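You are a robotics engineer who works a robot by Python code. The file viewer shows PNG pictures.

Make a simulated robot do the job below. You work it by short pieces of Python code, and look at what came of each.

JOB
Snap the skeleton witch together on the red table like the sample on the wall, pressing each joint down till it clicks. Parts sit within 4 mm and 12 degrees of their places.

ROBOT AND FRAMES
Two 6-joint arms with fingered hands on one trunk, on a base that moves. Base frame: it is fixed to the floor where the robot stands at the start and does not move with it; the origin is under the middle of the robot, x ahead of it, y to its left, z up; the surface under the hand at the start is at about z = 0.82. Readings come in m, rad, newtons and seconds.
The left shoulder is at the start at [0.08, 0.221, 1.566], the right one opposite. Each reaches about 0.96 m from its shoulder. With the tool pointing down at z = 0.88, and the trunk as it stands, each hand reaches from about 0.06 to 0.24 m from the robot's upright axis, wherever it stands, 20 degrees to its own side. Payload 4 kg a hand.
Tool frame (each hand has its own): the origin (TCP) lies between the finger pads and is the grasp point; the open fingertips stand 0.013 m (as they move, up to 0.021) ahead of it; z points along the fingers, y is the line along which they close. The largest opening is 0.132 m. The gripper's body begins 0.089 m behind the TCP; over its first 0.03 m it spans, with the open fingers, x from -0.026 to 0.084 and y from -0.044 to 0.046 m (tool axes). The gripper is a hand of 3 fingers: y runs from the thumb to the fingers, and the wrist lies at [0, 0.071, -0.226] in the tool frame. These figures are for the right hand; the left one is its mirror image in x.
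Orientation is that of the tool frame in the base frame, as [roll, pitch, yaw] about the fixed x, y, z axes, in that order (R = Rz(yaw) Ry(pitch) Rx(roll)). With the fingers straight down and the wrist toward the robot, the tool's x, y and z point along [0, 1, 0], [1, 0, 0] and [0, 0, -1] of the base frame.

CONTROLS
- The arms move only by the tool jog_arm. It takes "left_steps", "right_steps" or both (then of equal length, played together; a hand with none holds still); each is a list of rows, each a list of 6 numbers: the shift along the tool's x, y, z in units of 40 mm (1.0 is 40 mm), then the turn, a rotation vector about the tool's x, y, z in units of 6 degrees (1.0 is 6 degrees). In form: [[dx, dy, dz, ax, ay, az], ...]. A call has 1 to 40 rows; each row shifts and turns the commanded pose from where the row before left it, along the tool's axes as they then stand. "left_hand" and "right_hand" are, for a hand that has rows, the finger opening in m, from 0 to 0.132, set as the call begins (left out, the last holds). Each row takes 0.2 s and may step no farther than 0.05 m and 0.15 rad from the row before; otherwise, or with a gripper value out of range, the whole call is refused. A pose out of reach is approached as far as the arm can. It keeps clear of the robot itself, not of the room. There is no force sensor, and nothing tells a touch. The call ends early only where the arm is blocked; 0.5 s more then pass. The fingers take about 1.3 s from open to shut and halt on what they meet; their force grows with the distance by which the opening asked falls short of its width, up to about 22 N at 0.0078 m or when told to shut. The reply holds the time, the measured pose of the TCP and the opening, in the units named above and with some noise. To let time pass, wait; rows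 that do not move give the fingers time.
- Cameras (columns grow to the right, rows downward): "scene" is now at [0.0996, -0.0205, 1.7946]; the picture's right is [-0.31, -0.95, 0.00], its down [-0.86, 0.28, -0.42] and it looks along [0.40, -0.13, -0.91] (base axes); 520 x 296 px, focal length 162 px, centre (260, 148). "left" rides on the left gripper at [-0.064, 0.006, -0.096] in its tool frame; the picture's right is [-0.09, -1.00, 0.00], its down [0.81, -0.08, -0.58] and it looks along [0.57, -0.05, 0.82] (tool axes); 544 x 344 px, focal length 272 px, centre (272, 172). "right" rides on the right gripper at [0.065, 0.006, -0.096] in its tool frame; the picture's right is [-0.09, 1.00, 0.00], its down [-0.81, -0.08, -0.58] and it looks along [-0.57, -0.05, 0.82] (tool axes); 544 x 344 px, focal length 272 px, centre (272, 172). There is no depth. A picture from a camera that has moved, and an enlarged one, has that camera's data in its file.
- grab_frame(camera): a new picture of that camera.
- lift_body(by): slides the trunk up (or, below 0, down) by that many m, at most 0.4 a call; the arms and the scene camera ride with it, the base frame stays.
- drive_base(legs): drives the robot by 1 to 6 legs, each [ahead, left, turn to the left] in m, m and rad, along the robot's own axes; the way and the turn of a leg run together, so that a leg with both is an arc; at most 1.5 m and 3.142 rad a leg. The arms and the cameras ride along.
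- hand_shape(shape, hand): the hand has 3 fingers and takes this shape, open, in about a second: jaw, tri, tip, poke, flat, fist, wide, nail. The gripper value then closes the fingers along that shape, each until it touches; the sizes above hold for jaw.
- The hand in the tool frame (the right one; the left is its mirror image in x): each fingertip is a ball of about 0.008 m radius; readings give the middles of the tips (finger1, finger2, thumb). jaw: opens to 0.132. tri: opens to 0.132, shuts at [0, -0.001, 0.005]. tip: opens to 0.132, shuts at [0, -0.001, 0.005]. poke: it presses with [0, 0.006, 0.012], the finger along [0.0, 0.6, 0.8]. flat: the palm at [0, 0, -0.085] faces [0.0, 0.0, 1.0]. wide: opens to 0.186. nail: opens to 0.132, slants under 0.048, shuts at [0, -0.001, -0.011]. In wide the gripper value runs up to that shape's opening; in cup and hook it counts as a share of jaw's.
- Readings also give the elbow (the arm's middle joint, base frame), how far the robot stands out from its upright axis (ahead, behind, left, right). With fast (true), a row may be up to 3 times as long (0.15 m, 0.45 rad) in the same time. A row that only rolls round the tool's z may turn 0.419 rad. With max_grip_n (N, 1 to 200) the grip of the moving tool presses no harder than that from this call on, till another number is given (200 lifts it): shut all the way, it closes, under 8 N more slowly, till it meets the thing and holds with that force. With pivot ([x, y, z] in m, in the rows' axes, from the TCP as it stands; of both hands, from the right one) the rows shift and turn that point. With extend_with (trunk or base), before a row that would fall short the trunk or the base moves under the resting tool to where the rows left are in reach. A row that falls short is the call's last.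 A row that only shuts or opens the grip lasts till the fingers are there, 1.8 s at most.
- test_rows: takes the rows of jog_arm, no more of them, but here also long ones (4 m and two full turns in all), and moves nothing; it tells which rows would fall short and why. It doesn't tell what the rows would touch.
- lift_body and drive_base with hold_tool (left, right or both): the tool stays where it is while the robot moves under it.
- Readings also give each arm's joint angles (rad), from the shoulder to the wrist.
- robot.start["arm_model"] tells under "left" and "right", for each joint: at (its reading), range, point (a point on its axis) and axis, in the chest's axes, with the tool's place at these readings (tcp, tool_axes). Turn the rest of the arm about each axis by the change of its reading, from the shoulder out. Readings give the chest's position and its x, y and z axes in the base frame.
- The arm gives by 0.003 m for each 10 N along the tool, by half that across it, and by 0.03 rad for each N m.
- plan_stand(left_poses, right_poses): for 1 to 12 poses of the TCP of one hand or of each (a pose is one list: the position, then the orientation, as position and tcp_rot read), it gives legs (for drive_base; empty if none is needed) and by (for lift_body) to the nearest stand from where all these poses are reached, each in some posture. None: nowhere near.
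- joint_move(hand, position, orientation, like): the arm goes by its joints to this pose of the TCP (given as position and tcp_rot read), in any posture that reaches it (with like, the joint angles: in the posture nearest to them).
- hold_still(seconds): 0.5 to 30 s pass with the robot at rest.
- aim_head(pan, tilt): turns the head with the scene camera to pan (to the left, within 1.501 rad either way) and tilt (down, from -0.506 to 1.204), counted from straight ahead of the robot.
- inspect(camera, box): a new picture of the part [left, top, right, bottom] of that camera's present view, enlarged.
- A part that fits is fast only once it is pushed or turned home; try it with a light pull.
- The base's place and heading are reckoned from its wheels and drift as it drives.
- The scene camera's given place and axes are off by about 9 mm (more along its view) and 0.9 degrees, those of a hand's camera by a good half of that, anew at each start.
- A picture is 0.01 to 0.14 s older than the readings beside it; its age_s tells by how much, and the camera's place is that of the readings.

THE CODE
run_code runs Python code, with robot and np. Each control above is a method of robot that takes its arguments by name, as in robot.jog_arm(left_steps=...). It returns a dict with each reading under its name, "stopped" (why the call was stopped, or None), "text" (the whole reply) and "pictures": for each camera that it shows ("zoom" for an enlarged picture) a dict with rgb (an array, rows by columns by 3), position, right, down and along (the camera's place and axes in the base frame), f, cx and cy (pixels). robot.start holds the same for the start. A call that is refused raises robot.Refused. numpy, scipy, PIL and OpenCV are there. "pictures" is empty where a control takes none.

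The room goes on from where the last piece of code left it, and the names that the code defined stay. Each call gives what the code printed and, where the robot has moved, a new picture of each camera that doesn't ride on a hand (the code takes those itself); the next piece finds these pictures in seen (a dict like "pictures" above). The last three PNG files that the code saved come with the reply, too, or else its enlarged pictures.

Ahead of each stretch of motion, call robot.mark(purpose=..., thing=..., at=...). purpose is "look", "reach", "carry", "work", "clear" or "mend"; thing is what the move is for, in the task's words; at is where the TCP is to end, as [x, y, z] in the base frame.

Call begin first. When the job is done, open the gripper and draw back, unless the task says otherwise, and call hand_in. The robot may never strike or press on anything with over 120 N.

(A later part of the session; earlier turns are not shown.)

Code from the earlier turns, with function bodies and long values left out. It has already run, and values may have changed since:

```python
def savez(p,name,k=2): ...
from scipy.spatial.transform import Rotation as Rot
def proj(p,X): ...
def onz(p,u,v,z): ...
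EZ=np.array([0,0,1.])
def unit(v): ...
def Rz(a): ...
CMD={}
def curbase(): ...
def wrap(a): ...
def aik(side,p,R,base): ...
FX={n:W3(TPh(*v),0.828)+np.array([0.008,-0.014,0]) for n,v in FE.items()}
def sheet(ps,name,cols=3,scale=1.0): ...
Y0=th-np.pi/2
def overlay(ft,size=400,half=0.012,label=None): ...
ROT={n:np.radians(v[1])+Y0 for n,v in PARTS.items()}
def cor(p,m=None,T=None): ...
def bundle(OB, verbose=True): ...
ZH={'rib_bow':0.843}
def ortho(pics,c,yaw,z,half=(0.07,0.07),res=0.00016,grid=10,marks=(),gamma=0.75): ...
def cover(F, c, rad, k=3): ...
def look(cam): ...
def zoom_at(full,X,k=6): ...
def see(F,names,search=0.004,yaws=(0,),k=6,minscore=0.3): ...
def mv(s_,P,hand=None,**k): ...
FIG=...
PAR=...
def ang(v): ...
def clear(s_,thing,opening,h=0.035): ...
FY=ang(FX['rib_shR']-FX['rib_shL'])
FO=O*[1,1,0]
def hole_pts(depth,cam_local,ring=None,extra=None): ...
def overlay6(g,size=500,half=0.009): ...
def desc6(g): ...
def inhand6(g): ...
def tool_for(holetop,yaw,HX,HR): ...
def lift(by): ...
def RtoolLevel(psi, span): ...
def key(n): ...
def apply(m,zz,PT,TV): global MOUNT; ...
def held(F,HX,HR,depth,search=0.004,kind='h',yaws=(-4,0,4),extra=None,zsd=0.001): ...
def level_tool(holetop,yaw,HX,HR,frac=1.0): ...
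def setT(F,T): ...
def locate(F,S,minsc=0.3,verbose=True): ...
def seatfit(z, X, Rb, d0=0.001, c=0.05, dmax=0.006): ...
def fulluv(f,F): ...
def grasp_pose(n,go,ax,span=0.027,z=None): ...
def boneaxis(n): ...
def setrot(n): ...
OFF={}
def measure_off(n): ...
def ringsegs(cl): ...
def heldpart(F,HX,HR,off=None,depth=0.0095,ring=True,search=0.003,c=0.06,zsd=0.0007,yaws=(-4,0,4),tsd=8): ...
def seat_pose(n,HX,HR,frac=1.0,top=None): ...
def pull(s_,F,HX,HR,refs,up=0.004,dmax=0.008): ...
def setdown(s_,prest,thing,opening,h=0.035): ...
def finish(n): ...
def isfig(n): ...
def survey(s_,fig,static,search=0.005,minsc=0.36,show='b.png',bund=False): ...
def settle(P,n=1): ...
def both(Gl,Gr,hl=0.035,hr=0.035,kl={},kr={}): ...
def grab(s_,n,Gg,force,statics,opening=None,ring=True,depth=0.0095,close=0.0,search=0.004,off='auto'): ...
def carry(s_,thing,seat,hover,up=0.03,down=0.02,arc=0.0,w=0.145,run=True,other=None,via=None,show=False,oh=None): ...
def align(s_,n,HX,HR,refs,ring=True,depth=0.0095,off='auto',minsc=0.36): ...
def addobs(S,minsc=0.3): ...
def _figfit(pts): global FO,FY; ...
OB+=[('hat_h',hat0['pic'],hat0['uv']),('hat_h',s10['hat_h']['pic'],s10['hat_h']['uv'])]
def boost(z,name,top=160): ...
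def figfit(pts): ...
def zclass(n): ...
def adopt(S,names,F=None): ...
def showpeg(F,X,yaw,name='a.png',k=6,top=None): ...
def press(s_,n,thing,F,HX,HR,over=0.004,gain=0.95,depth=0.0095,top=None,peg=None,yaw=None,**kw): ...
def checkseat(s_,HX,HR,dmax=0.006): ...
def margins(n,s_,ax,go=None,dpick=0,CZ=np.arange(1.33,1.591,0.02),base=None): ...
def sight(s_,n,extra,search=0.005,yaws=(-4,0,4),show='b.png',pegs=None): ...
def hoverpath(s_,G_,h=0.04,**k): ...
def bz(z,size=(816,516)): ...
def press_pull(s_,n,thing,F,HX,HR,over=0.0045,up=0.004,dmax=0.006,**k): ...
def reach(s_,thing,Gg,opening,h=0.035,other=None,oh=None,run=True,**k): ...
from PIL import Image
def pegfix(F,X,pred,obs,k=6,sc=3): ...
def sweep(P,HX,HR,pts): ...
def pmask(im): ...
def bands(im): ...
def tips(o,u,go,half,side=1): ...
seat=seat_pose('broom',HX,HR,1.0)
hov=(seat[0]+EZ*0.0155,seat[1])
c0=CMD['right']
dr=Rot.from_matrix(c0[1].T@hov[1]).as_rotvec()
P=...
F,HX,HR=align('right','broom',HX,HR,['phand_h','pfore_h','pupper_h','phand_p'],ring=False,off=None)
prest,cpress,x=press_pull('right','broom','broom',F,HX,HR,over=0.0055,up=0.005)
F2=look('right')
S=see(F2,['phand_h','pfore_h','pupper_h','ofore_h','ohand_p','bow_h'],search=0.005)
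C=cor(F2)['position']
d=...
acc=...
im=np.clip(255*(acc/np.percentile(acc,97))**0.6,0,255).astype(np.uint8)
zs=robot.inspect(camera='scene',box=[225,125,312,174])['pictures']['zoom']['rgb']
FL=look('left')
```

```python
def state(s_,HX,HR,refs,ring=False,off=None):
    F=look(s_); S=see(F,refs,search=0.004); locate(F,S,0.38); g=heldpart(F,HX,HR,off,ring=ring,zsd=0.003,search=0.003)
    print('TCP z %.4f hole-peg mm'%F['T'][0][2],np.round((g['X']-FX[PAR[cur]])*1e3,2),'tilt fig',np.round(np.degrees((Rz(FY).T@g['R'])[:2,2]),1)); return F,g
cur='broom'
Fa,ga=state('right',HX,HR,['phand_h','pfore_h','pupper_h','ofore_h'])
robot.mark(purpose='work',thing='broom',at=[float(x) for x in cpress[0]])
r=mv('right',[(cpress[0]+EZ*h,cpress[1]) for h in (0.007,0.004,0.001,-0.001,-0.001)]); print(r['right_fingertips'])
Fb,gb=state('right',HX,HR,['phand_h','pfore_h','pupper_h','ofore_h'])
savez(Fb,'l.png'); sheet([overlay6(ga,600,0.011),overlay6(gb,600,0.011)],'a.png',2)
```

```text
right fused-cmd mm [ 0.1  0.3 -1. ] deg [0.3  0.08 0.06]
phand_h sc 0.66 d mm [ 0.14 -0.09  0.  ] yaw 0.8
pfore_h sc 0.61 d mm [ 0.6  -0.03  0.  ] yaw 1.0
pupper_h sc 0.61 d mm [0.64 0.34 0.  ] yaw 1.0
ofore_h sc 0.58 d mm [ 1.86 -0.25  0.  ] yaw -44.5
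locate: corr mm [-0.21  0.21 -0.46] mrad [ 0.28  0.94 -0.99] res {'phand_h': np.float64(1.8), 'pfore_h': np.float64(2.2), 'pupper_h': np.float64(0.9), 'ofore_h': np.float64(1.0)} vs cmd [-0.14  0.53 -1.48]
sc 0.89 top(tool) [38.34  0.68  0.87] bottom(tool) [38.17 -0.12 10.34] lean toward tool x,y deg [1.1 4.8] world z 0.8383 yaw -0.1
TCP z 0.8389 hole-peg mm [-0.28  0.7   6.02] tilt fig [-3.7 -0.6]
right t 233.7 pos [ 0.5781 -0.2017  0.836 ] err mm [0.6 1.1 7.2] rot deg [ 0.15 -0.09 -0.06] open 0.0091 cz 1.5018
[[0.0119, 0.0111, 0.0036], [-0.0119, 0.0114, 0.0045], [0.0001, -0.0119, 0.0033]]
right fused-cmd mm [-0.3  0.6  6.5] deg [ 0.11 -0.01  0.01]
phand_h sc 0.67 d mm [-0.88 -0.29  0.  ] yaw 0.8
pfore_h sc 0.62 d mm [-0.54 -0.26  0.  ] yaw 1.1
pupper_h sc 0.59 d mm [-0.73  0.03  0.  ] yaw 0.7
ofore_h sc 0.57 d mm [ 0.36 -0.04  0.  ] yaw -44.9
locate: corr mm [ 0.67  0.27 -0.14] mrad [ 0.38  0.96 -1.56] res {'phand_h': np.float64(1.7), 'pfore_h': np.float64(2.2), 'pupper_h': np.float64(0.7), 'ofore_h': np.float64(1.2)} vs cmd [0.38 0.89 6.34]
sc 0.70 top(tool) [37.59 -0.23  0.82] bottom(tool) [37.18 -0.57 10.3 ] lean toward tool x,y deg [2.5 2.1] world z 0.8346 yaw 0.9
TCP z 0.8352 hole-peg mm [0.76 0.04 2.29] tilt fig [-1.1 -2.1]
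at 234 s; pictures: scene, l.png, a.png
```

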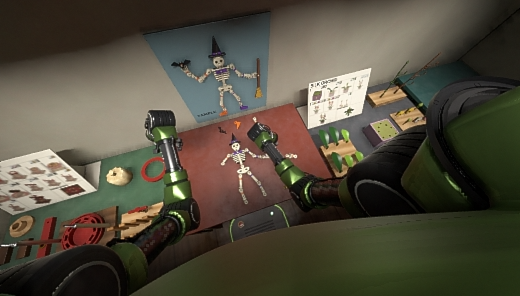

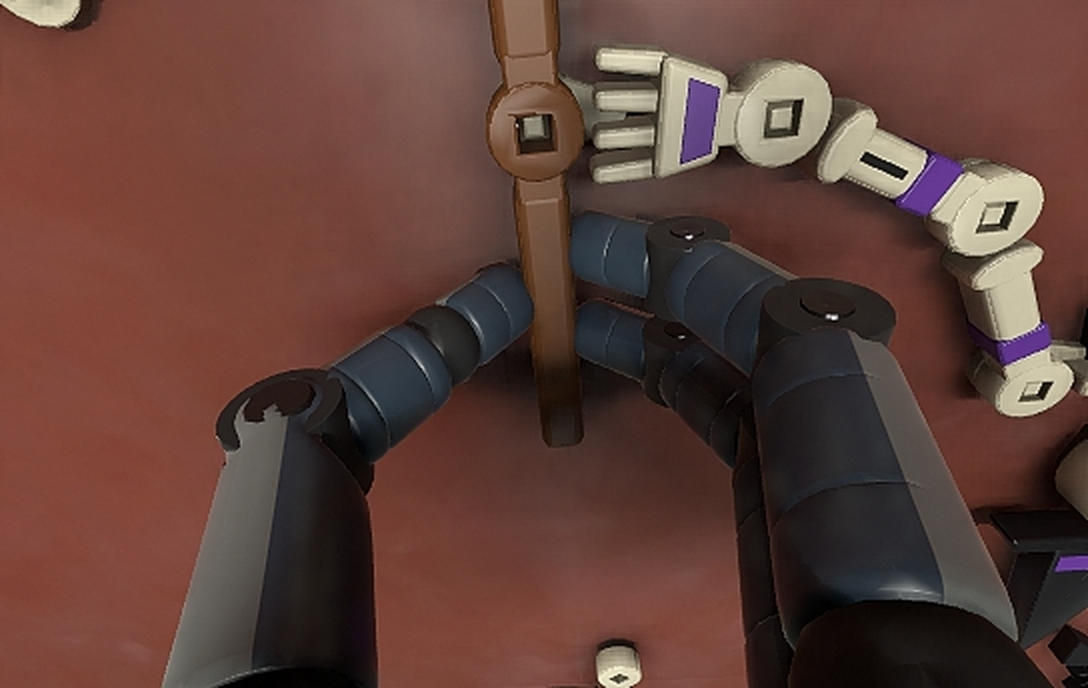

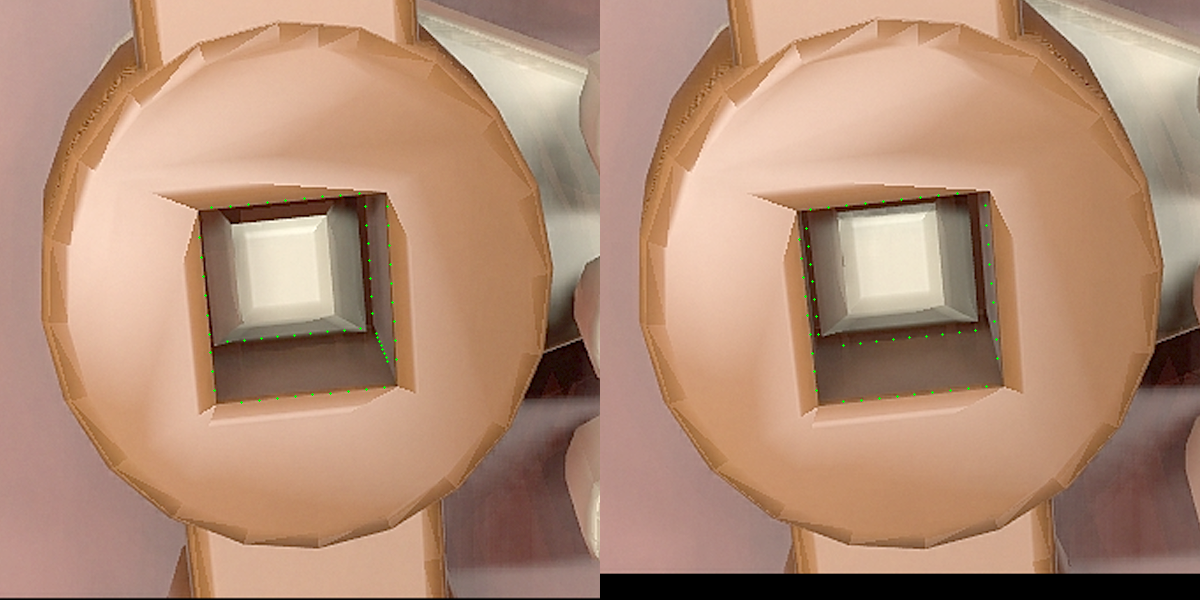

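```python
c=CMD['right']; Rt=lambda a:c[1]@Rot.from_rotvec([0,-np.radians(a),0]).as_matrix()
print(np.round((Rt(2.5)[:,0]-c[1][:,0]),3))
robot.mark(purpose='work',thing='broom',at=[float(x) for x in c[0]-EZ*0.0025])
r=mv('right',[(c[0],Rt(1.2)),(c[0]-EZ*0.001,Rt(2.5)),(c[0]-EZ*0.0025,Rt(2.5)),(c[0]-EZ*0.0025,Rt(2.5))],hand=0.0,max_grip_n=200); print(r['right_fingertips'])
Fc,gc=state('right',HX,HR,['phand_h','pfore_h','pupper_h','ofore_h'])
savez(Fc,'l.png'); sheet([overlay6(gb,600,0.011),overlay6(gc,600,0.011)],'a.png',2)
```

```text
[ 0.001  0.    -0.044]
right t 234.6 pos [ 0.5773 -0.2029  0.8342] err mm [-0.2 -0.1  7.9] rot deg [-0.08  0.42 -0.09] open 0.0111 cz 1.5017
[[0.0122, 0.0103, 0.0046], [-0.0124, 0.0098, 0.0054], [0.0001, -0.0119, 0.0033]]
right fused-cmd mm [-0.1  0.   6.9] deg [-0.08  0.36 -0.09]
phand_h sc 0.66 d mm [-0.48 -1.13  0.  ] yaw 0.9
pfore_h sc 0.62 d mm [-0.24 -1.12  0.  ] yaw 1.3
pupper_h sc 0.59 d mm [-0.55 -0.78  0.  ] yaw 1.1
ofore_h sc 0.58 d mm [ 0.42 -0.52  0.  ] yaw -44.3
locate: corr mm [0.17 1.01 0.06] mrad [ 0.29  0.91 -2.35] res {'phand_h': np.float64(1.4), 'pfore_h': np.float64(2.2), 'pupper_h': np.float64(1.1), 'ofore_h': np.float64(1.2)} vs cmd [0.07 1.03 6.92]
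sc 0.84 top(tool) [37.18 -0.66  1.2 ] bottom(tool) [36.03 -0.88 10.62] lean toward tool x,y deg [6.9 1.4] world z 0.8309 yaw 1.0
TCP z 0.8333 hole-peg mm [ 0.83 -0.24 -1.44] tilt fig [-0.7 -8.7]
at 235 s; pictures: scene, l.png, a.png
```

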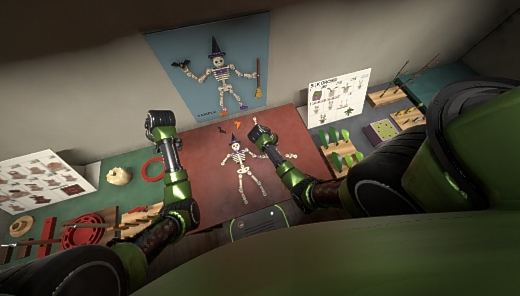

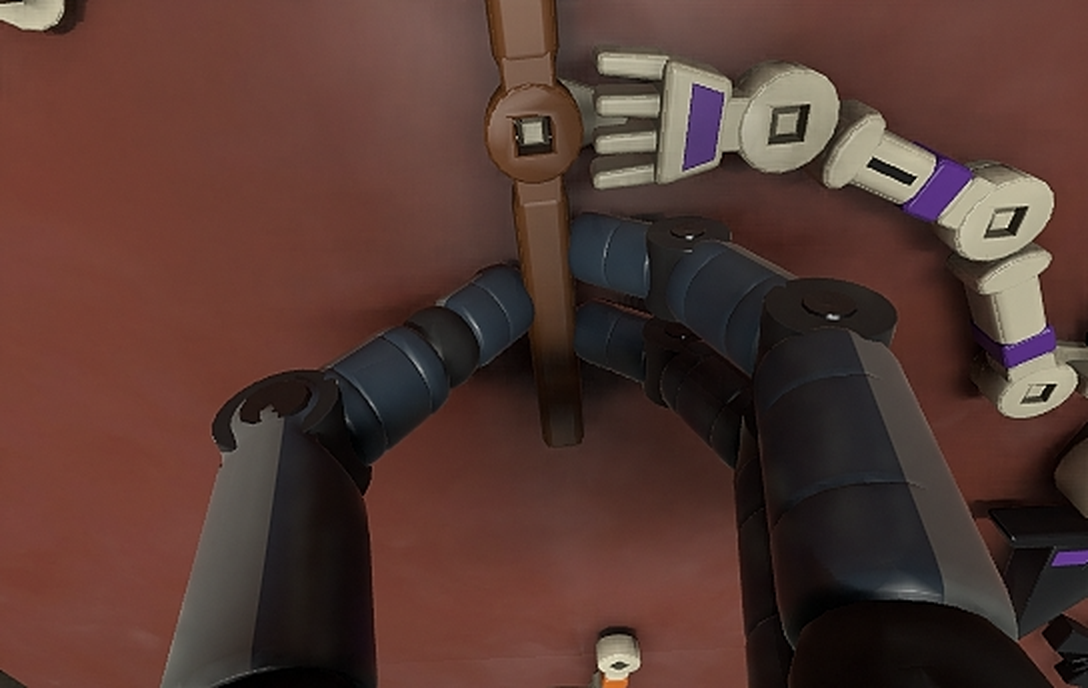

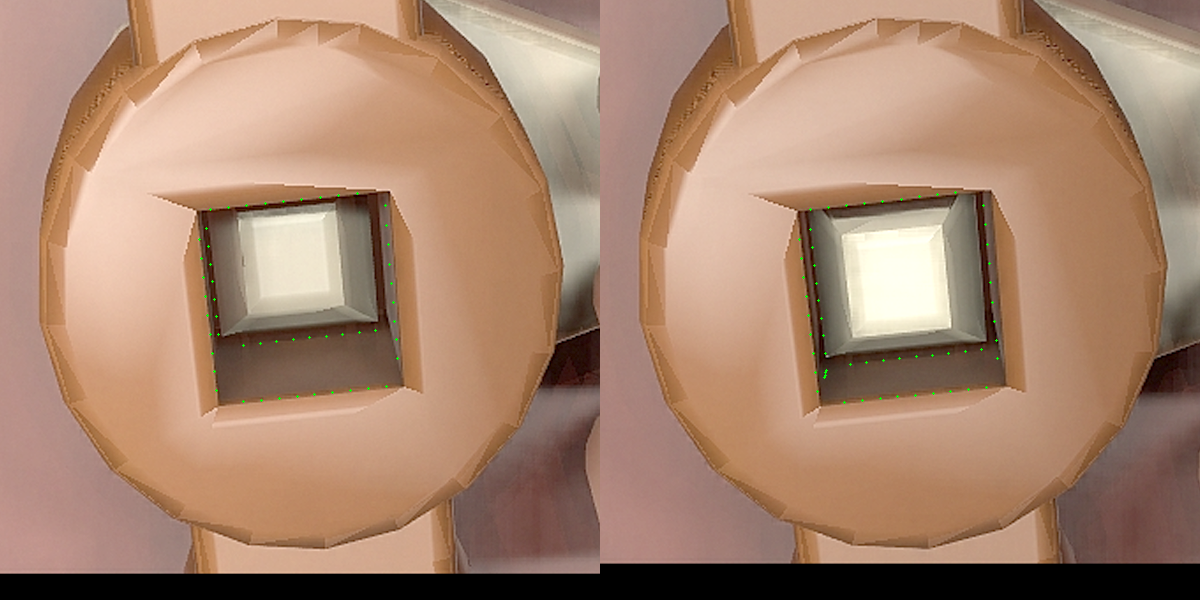

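```python
c1=CMD['right']; z0=Fc['T'][0][2]
at=lambda z:np.r_[c1[0][:2],z]
mv('right',[(at(0.8315),Rt(1.2)),(at(0.837),Rt(0)),(at(0.8405),Rt(0)),(at(0.8405),Rt(0))])
F2=look('right'); S=see(F2,['phand_h','pfore_h','pupper_h','ofore_h'],search=0.006); C=cor(F2)['position']
for n,f in S.items():
    d=f['X']-FX[n]; v=(FX[n]-C); tn=np.linalg.norm(v[:2])/-v[2]; print(n,'rise %.2f'%(d[:2]@unit(v[:2])*1e3/tn))
p,R=F2['T']; print('rose',p[2]-z0); z2=zoom_at(F2,p+R@HX); z2['name']='pulled'; seatfit(z2,p+R@HX,R@HR)
savez(F2,'l.png'); sheet([bz(gc['pic']),bz(z2)],'a.png',2)
```

```text
right t 235.7 pos [ 0.5773 -0.202   0.8391] err mm [-0.2  0.8 -1.4] rot deg [ 0.08 -0.13 -0.23] open 0.0101 cz 1.502
right fused-cmd mm [-0.8  0.8 -1.4] deg [-0.02 -0.09 -0.14]
phand_h sc 0.59 d mm [0.   0.74 0.  ] yaw 0.8
pfore_h sc 0.58 d mm [0.75 1.07 0.  ] yaw 1.0
pupper_h sc 0.57 d mm [1.21 1.34 0.  ] yaw 1.1
ofore_h sc 0.58 d mm [ 0.96 -0.29  0.  ] yaw -44.6
phand_h rise 1.05
pfore_h rise 1.35
pupper_h rise 1.22
ofore_h rise 0.45
rose 0.005805817550164738
seat: peg top 1.72 mm under the rim, side 0.42 mm, sc 0.55, hole sc 0.82
at 236 s; pictures: scene, l.png, a.png
```

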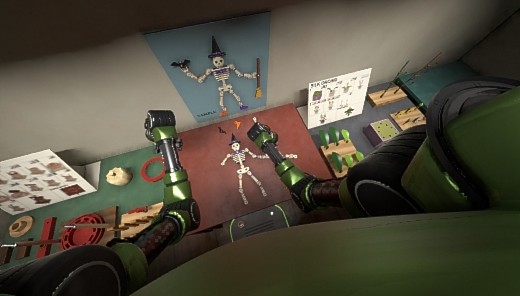

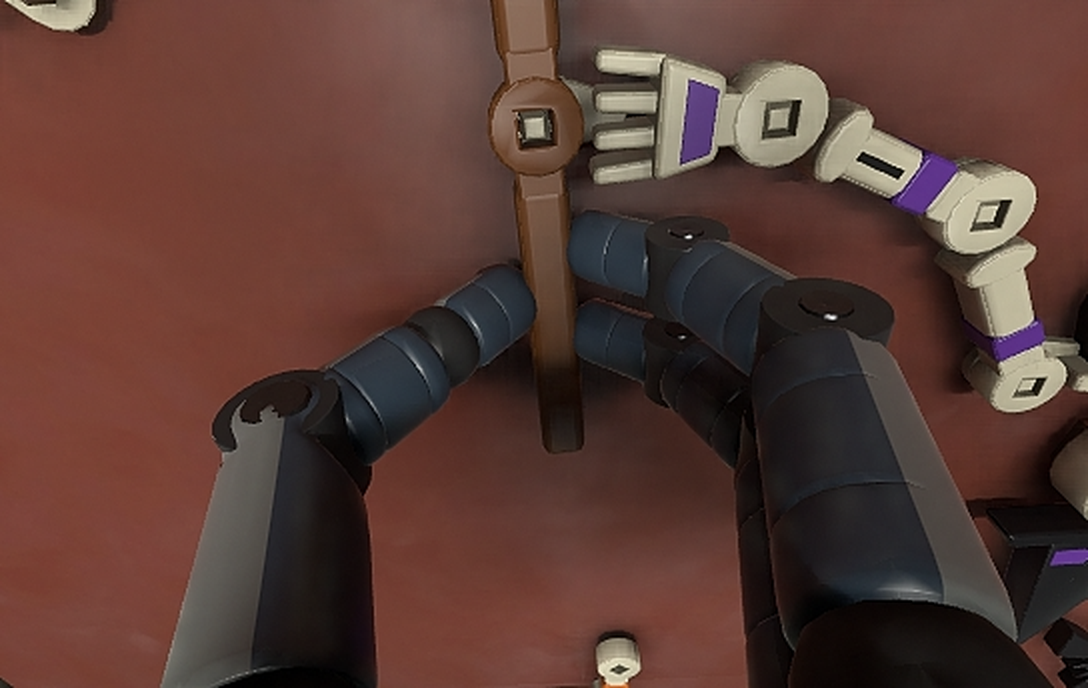

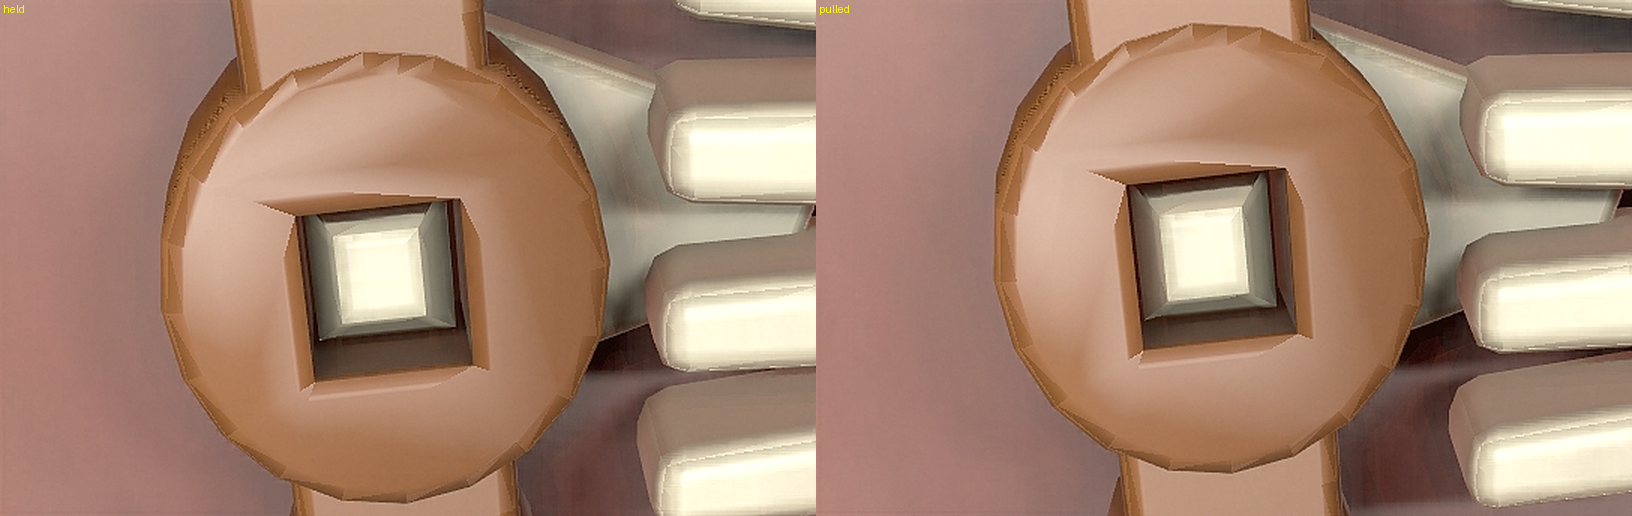

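```python
mv('right',[(at(0.843),Rt(0)),(at(0.8448),Rt(0)),(at(0.8448),Rt(0))])
F3=look('right'); S=see(F3,['phand_h','pfore_h','pupper_h','ofore_h'],search=0.007); C=cor(F3)['position']
for n,f in S.items():
    d=f['X']-FX[n]; v=(FX[n]-C); tn=np.linalg.norm(v[:2])/-v[2]; print(n,'rise %.2f'%(d[:2]@unit(v[:2])*1e3/tn))
p,R=F3['T']; print('rose',p[2]-z0); z3=zoom_at(F3,p+R@HX); z3['name']='pulled more'; seatfit(z3,p+R@HX,R@HR,dmax=0.010)
savez(F3,'l.png'); sheet([bz(z2),bz(z3)],'a.png',2)
```

```text
right t 236.4 pos [ 0.5762 -0.2016  0.8446] err mm [-1.3  1.2 -0.2] rot deg [-0.03 -0.1  -0.29] open 0.01 cz 1.5021
right fused-cmd mm [-1.8  1.1 -1.1] deg [-0.05 -0.04 -0.24]
phand_h sc 0.50 d mm [0.6  2.25 0.  ] yaw 1.0
pfore_h sc 0.52 d mm [1.84 3.5  0.  ] yaw 1.2
pupper_h sc 0.53 d mm [3.43 3.76 0.  ] yaw 1.1
ofore_h sc 0.58 d mm [ 0.45 -0.18  0.  ] yaw -44.6
phand_h rise 4.20
pfore_h rise 4.10
pupper_h rise 3.59
ofore_h rise 0.22
rose 0.0104062095829629
seat: peg top 1.56 mm under the rim, side 0.43 mm, sc 0.49, hole sc 0.82
at 236 s; pictures: scene, l.png, a.png
```

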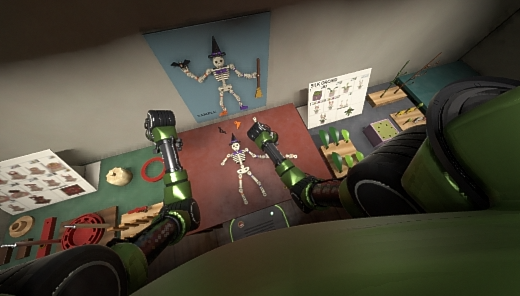

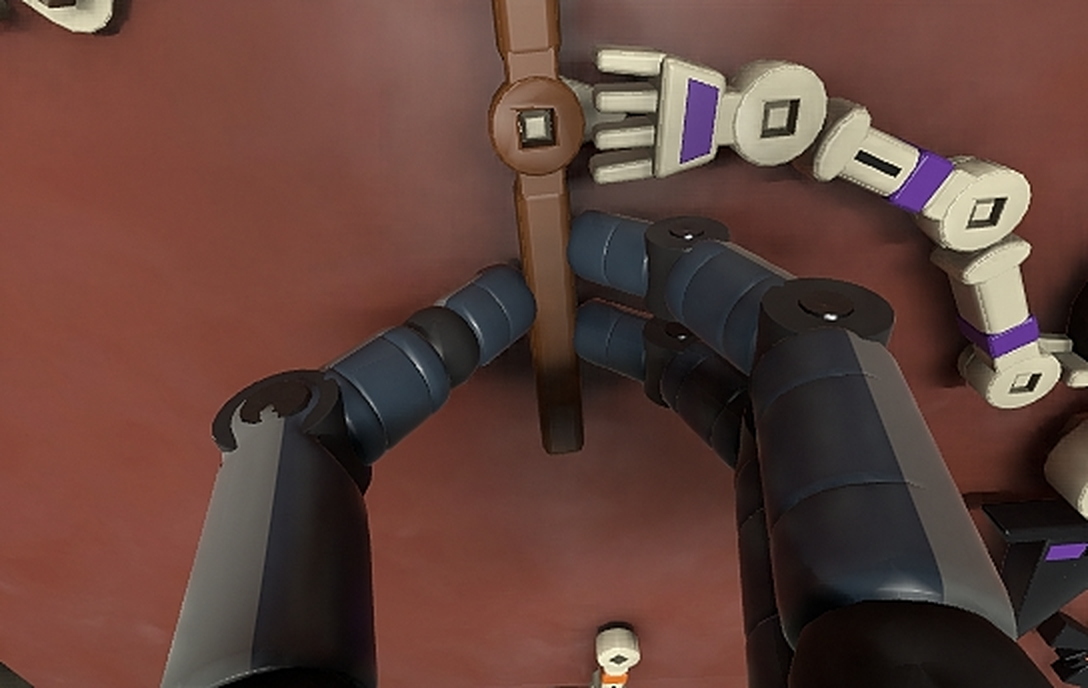

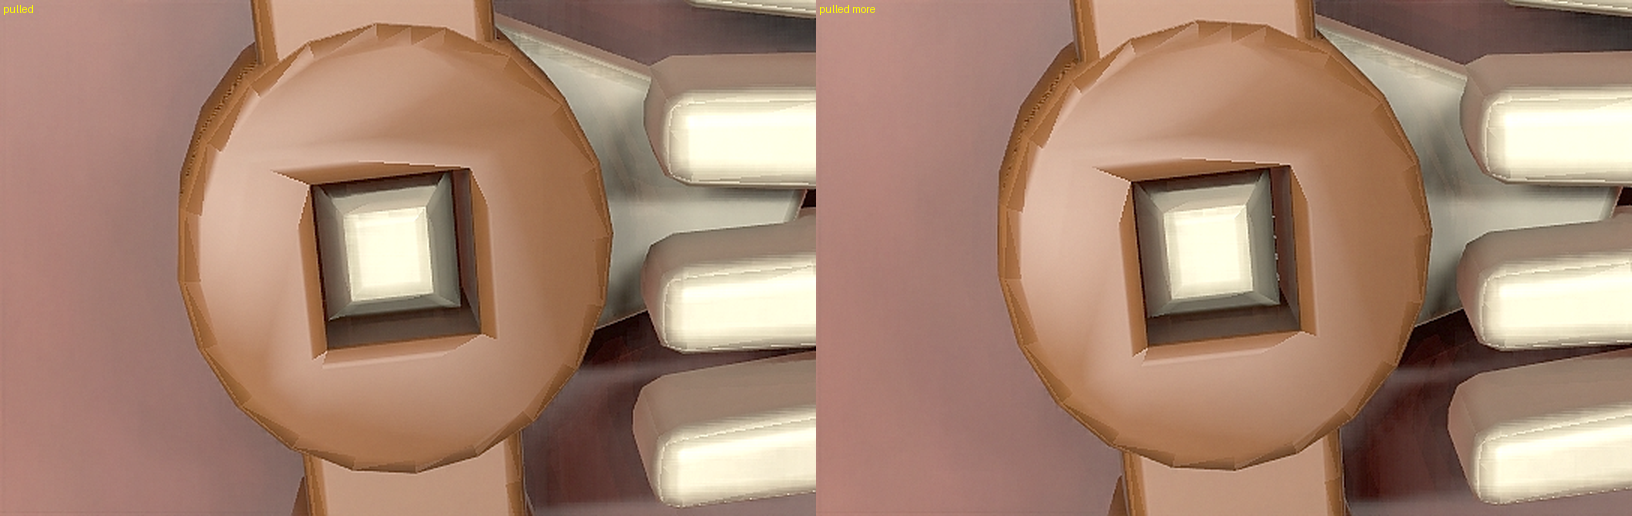

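```python
mv('right',[(at(0.8405),Rt(0)),(at(0.8372),Rt(0)),(at(0.8358),Rt(0))]); clear('right','broom',0.024,0.025)
OFF['broom']=np.array([0,-0.092,-0.00115]); FIG['broom_p']=tuple(np.array(FIG['phand_p'])+[0,-92]); FIG['broom_h']=FIG['phand_p']; FX['broom_h'][2]=ZH['ring']; finish('broom')
F,S=survey('right',['broom_h','phand_h','pfore_h','pupper_h'],['ofore_h','ohand_p'],bund=True); CMD['right']=F['T']
Gr=grasp_pose('brush',(0,-24),256,span=0.038)
r=reach('right','brush',Gr,0.045,h=0.035,arc=0.01)
FR=look('right'); SR=see(FR,['brush_h'],search=0.006,yaws=(-4,0,4)); SR.update(see(FR,['pshin_p','pshin_h','oshin_p','oshin_h','pthigh_h','othigh_h','broom_p','pelvis_h'],search=0.006))
sheet([overlay(f,250) for f in SR.values()],'b.png',6); savez(FR,'l.png')
c=FX['brush_h']+Rz(ROT['brush'])@np.r_[0,-0.024,0]
sheet([ortho(cover(FR,c,0.05),c,ROT['brush'],0.8335,(0.04,0.045),0.00012)],'a.png',1)
```

```text
right t 237.6 pos [ 0.5761 -0.2023  0.8359] err mm [-1.4  0.5  0.1] rot deg [ 0.08 -0.13 -0.23] open 0.0103 cz 1.5022
right t 239.8 pos [ 0.5777 -0.2023  0.8591] err mm [ 0.2  0.5 -1.7] rot deg [-0.03 -0.1  -0.23] open 0.0235 cz 1.5022
figure at [-139.7  649.3] yaw 1.11 {'rib_shL': [0.0, 0.0], 'rib_neck': [0.0, -0.0]}
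right fused-cmd mm [-0.5  0.9 -1.7] deg [-0.04 -0.02 -0.25]
broom_h sc 0.69 d mm [-1.3   0.09  0.  ] yaw 0.4
phand_h sc 0.67 d mm [-1.46 -0.83  0.  ] yaw 0.7
pfore_h sc 0.62 d mm [-1.28 -1.48  0.  ] yaw 0.7
pupper_h sc 0.60 d mm [-1.95 -1.5   0.  ] yaw 1.3
ofore_h sc 0.59 d mm [-1.91 -0.09  0.  ] yaw -45.1
left [ 8.48 -0.08  7.16] [0.22 0.13 0.16] sd [0.22 0.24 0.61] [0.06 0.06 0.05]
right [  0.43  -2.03 -12.07] [0.09 0.17 0.23] sd [0.22 0.25 0.64] [0.05 0.06 0.06]
{'bow_h': (0.8295, 0.7), 'broom_h': (0.833, 20.0), 'hat_h': (0.8323, 0.7), 'peg': (0.8323, 0.6), 'rib_bow': (0.8432, 0.7), 'ring': (0.8334, 0.6), 'skull_h': (0.8386, 0.6)}
rms mm 0.032479887117560655 tips 0.8393740848911625 view rms 0.3029976564726728 0.015573136996004027
[('oupper_p', 'right', 6.2, [0.06, -0.1]), ('othigh_h', 'left', 92.8, [0.08, -0.08]), ('rib_shR', 'left', 8.4, [0.02, 0.11]), ('pshin_p', 'left', 68.2, [0.0, 0.11])]
figure at [-138.6  649. ] yaw 0.87 {'broom_h': [0.3, 0.55], 'phand_h': [-0.07, -0.1], 'pfore_h': [0.1, -0.39], 'pupper_h': [-0.33, -0.06]}
right rows 11 min margin 0.34 max dq 0.14 zmin 0.861 wall 0.241 qend [-0.15 -0.77  0.    2.13 -0.38 -0.78 -2.51]
gap 0.239 lean 0.0 max tilt 2
right t 242.5 pos [ 0.3356 -0.1698  0.8715] err mm [-0.9 -1.6  1.3] rot deg [-0.2   0.22  0.41] open 0.0446 cz 1.5011
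right fused-cmd mm [-0.7 -2.1  1.2] deg [-0.22  0.2   0.37]
brush_h sc 0.62 d mm [ 0.03 -0.39  0.  ] yaw 86.5
pshin_p sc 0.46 d mm [-0.69 -0.67  0.  ] yaw 1.2
pshin_h sc 0.60 d mm [-0.87 -0.47  0.  ] yaw 1.1
oshin_p sc 0.51 d mm [-0.23  0.52  0.  ] yaw -0.1
oshin_h sc 0.54 d mm [-0.4  -0.02  0.  ] yaw 1.2
pthigh_h sc 0.54 d mm [-0.96 -0.66  0.  ] yaw 0.9
othigh_h sc 0.45 d mm [-1.   -0.77  0.  ] yaw 0.8
broom_p sc 0.08 d mm [5.5  5.08 0.  ] yaw 1.2
pelvis_h sc 0.44 d mm [-0.94 -0.65  0.  ] yaw 0.6
at 242 s; pictures: scene, b.png, l.png, a.png
```

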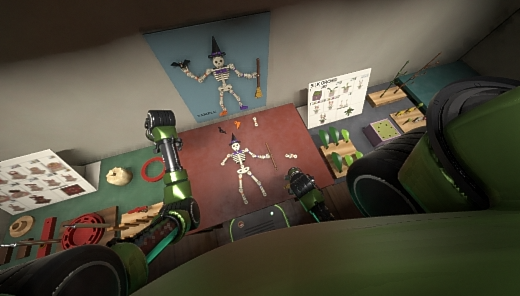

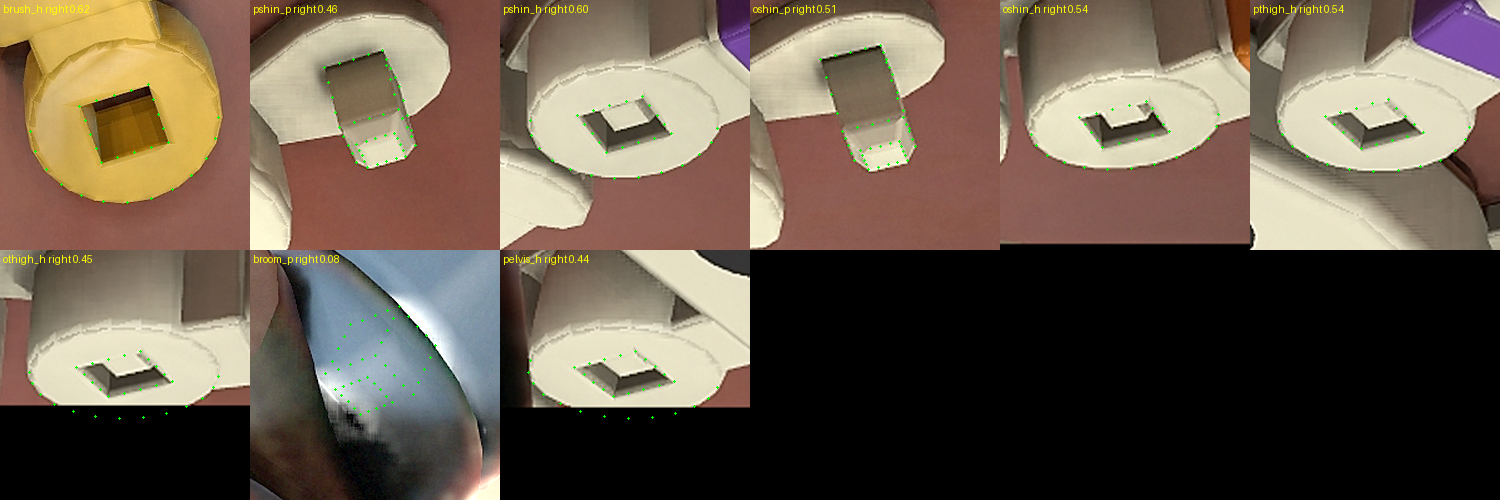

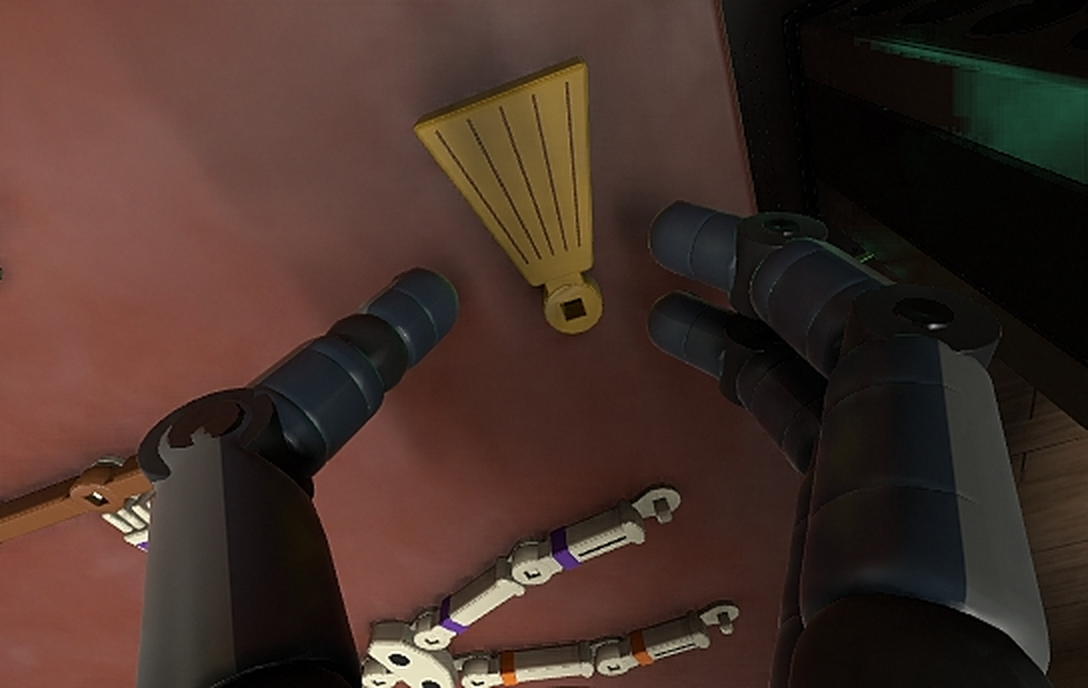

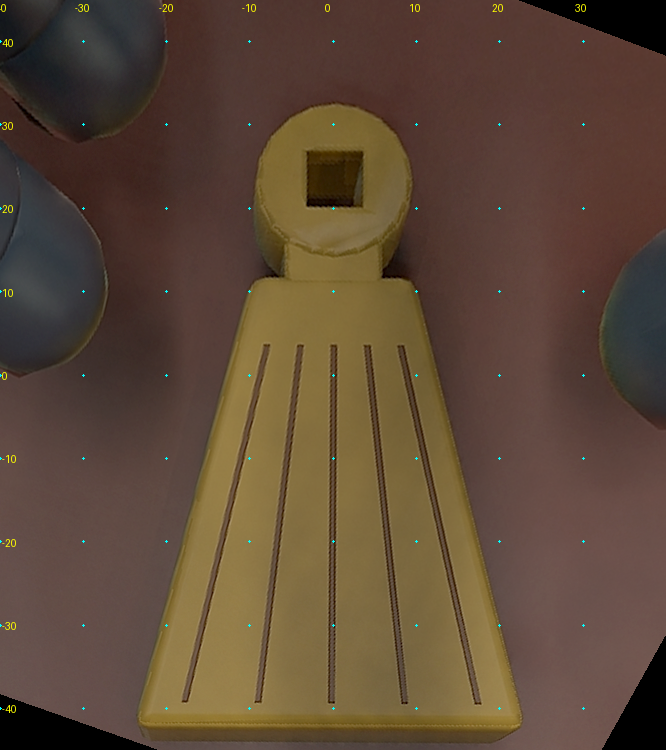

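```python
print(ZH['brush_h'],FX['brush_h'][2])
ok={k:f for k,f in SR.items() if f['score']>0.4}; addobs(ok,0.4)
m,zz,PT,TV=bundle(OB,verbose=False); apply(m,zz,PT,TV); FR['T']=TV.get(('right',FR['t']),FR['T']); CMD['right']=FR['T']
pts={n:onz(cor(f['pic'],T=FR['T']),*f['uv'],FX[n][2]) for n,f in ok.items() if isfig(n)}
for n,X in pts.items(): print(n,np.round((Rz(FY).T@(X-FO))[:2]*1e3-np.array(FIG.get(n,FIG[PAR[n[:-2]]])),2))
adopt(ok,['brush_h'],FR); ROT['brush']=ok['brush_h']['yaw']
Gr=grasp_pose('brush',(0,-15),261,span=0.038,z=0.8357); print(aik('right',*Gr,curbase())[1])
robot.mark(purpose='reach',thing='brush',at=[float(x) for x in Gr[0]])
F,g=grab('right','brush',Gr,200,['pshin_p','pshin_h','oshin_p','oshin_h','broom_h','broom_p'],opening=0.036,off=None)
HX,HR=inhand6(g)
```

```text
0.8341743845335842 0.8334282855809764
pshin_p [ 0.43 -0.6 ]
pshin_h [ 0.26 -0.77]
oshin_p [-0.93 -0.48]
oshin_h [-0.38 -0.45]
pthigh_h [ 0.44 -0.76]
othigh_h [ 0.51 -0.77]
pelvis_h [ 0.4  -0.71]
0.41504162527342314
right t 243.6 pos [ 0.34   -0.1597  0.8348] err mm [ 0.7  0.  -0.9] rot deg [ 0.32  0.12 -0.01] open 0.0361 cz 1.5011
right t 245.0 pos [ 0.34   -0.1598  0.8343] err mm [ 0.7 -0.1 -1.4] rot deg [ 0.37  0.22 -0.01] open 0.0207 cz 1.501
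[[0.0118, 0.0183, 0.0054], [-0.0118, 0.0164, 0.0054], [0.0005, -0.0178, 0.0027]]
right fused-cmd mm [ 0.7 -0.6 -2. ] deg [0.32 0.17 0.03]
pshin_p sc 0.46 d mm [-0.1  -1.15  0.  ] yaw 1.1
pshin_h sc 0.50 d mm [-0.54 -1.13  0.  ] yaw 1.7
broom_p sc 0.06 d mm [-1.58 -4.22  0.  ] yaw 4.2
locate: corr mm [-0.22  0.18  0.56] mrad [ 0.11 -0.08 -0.  ] res {'pshin_p': np.float64(0.3), 'pshin_h': np.float64(0.2)} vs cmd [ 0.46 -0.38 -1.47]
TCP z 0.8342
sc 0.62 top(tool) [-14.26   1.45   0.55] bottom(tool) [-14.12   0.97  10.04] lean toward tool x,y deg [-0.9  2.9] world z 0.8338 yaw 82.5
at 245 s; pictures: scene, l.png, a.png
```

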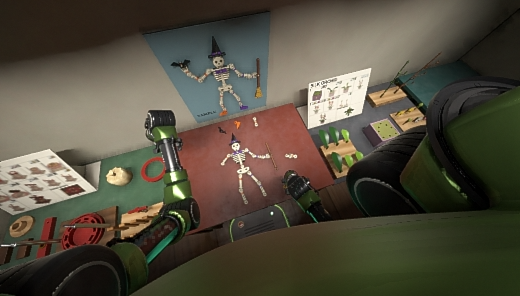

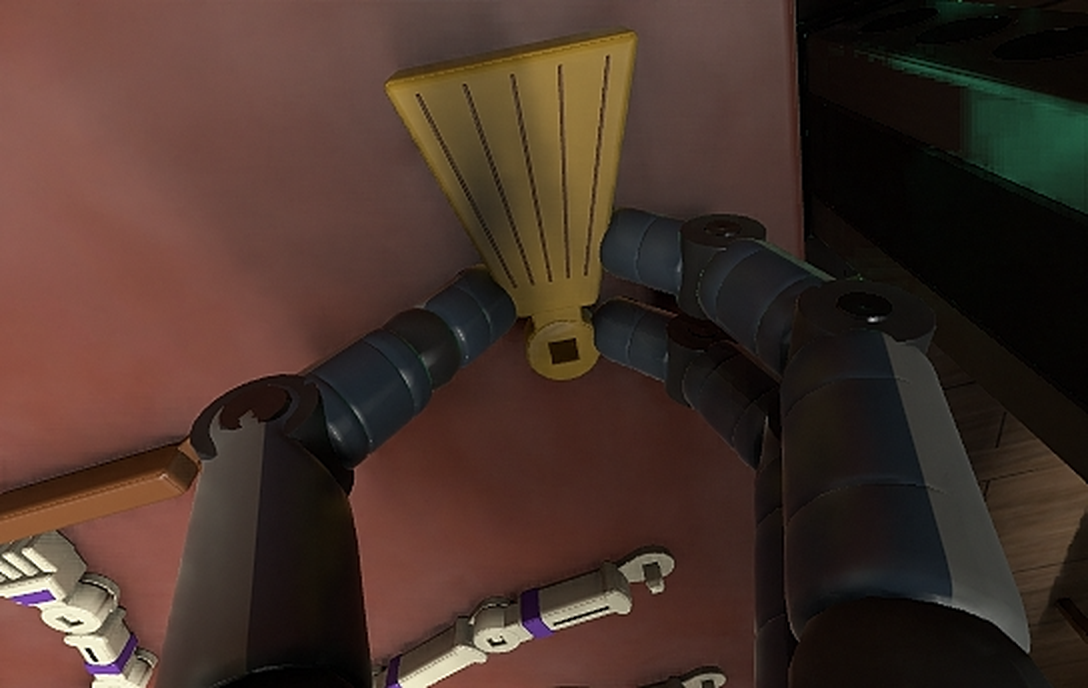

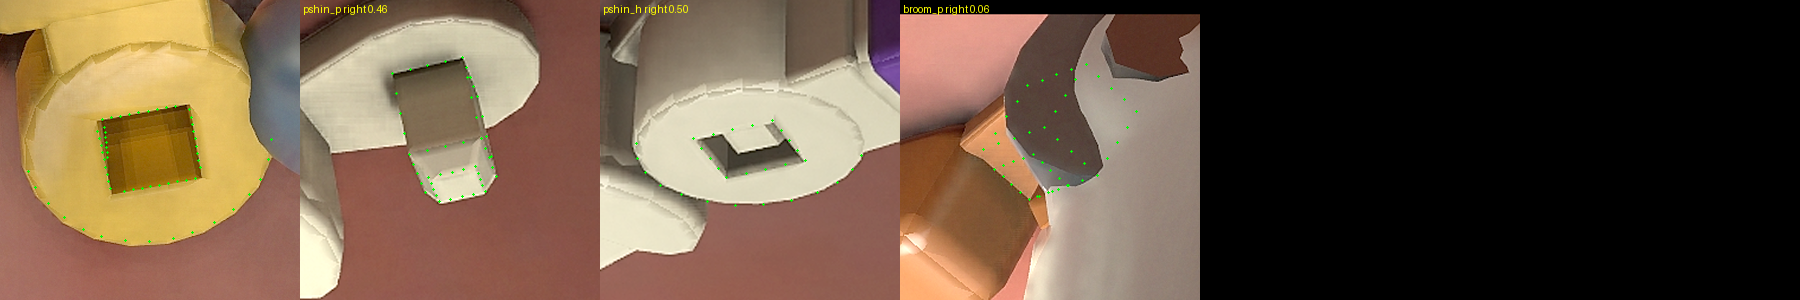

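```python
q=cor(F); a_=onz(q,513.5/2,76/2,0.8335); b_=onz(q,550/2,281/2,0.8335); print('groove yaw',np.degrees(wrap(ang(b_-a_)-np.pi/2-Y0)), 'to hole',np.degrees(wrap(ang(g['X']-a_)-np.pi/2-Y0)))
p,R=F['T']; HR=R.T@Rz(ang(g['X']-a_)-np.pi/2)
seat=seat_pose('brush',HX,HR,0.9); print([round(aik('right',seat[0]+EZ*dz,seat[1],curbase())[1],2) for dz in (0.015,0,-0.004)])
hov=(seat[0]+EZ*0.017-Rz(FY)[:,1]*0.03,seat[1]); print(aik('right',*hov,curbase())[1])
r=carry('right','brush',seat,hov,up=0.01,down=0.0,show=True)
F=look('right'); S=see(F,['broom_p','broom_h','phand_h','pfore_h','pupper_h'],search=0.004); savez(F,'l.png'); sheet([overlay(f,270) for f in S.values()],'a.png',6)
```

```text
groove yaw 81.33879246973122 to hole 81.64977069245725
[np.float64(0.25), np.float64(0.28), np.float64(0.29)]
0.23747981590425438
right rows 12 min margin 0.23 max dq 0.21 zmin 0.852 wall 0.399 qend [-0.37 -0.37  0.    1.89 -0.62 -1.78 -1.2 ]
rows 16 gap 0.241 max tilt 2
[[64, 370, 840], [64, 370, 848], [63, 370, 852], [63, 371, 853], [63, 372, 855], [62, 374, 855], [61, 377, 856], [60, 381, 856], [59, 386, 856], [57, 392, 856], [55, 400, 856], [52, 411, 855], [48, 424, 854], [45, 435, 854], [45, 435, 851], [45, 435, 851]]
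right t 248.4 pos [ 0.4065 -0.159   0.8514] err mm [-1.   0.3  0.5] rot deg [ 0.14  0.03 -0.23] open 0.0212 cz 1.5012
right fused-cmd mm [-0.7  0.7 -0.1] deg [ 0.07  0.07 -0.24]
broom_p sc 0.32 d mm [1.07 1.67 0.  ] yaw 3.2
broom_h sc 0.56 d mm [ 2.08 -0.6   0.  ] yaw 2.1
phand_h sc 0.58 d mm [0.11 0.31 0.  ] yaw 0.9
pfore_h sc 0.11 d mm [ 2.28 -2.06  0.  ] yaw -9.3
pupper_h sc 0.03 d mm [0.78 2.79 0.  ] yaw -1.0
at 248 s; pictures: scene, l.png, a.png
```

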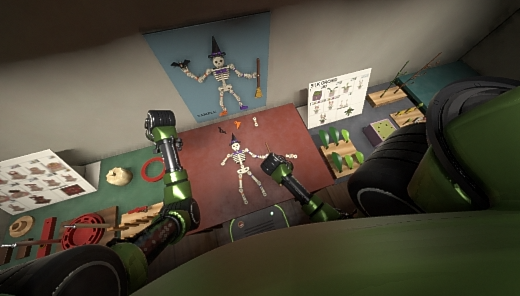

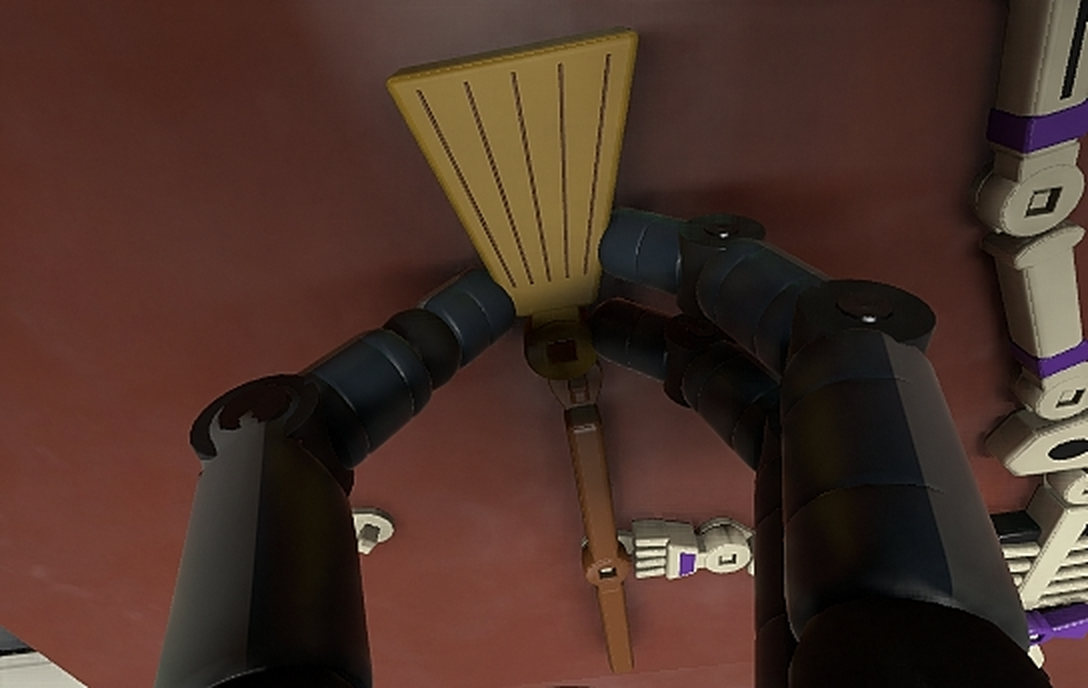

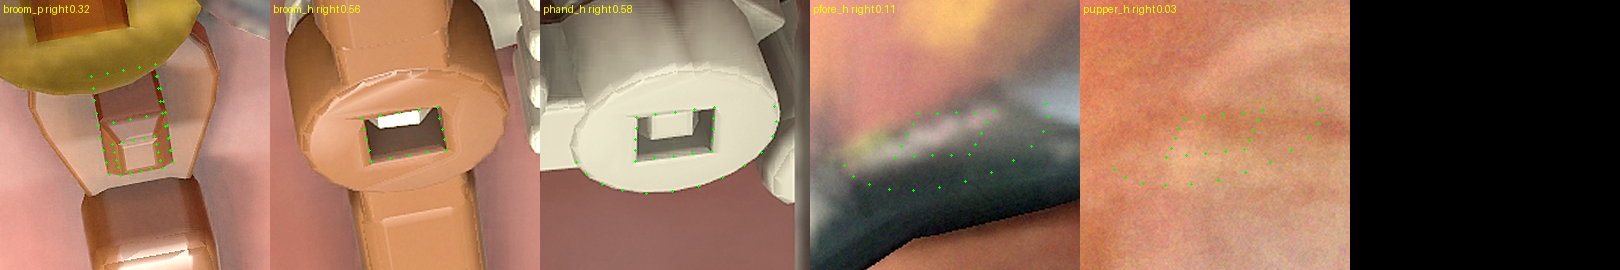

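```python
V=[]
for n in ('broom_h','phand_h','pshin_h','pthigh_h'):
    z=zoom_at(F,FX[n]); 
    if z is None: continue
    z['name']=n; print(n); seatfit(z,S[n]['X'] if n in S else FX[n],Rz(FY)); 
    q=cor(z); u,v=proj(q,FX[n]); im=z['rgb'][max(0,int(v)-70):int(v)+70,max(0,int(u)-90):int(u)+90]; V.append(dict(rgb=np.array(Image.fromarray(np.clip(255*(im/np.percentile(im,97))**0.7,0,255).astype(np.uint8)).resize((720,560),Image.BICUBIC))))
sheet(V,'a.png',2)
zs=np.mean([robot.inspect(camera='scene',box=[225,125,312,174])['pictures']['zoom']['rgb'].astype(float) for i in range(3)],0).astype(np.uint8); Image.fromarray(zs).resize((1560,888),Image.BICUBIC).save('b.png')
```

```text
broom_h
seat: peg top 2.25 mm under the rim, side 0.41 mm, sc 0.28, hole sc 0.71
phand_h
seat: peg top 1.02 mm under the rim, side -0.01 mm, sc 0.30, hole sc 0.73
pshin_h
seat: peg top 1.00 mm under the rim, side 0.02 mm, sc 0.39, hole sc 0.80
pthigh_h
seat: peg top 0.97 mm under the rim, side 0.06 mm, sc 0.34, hole sc 0.76
at 248 s; pictures: a.png, b.png
```

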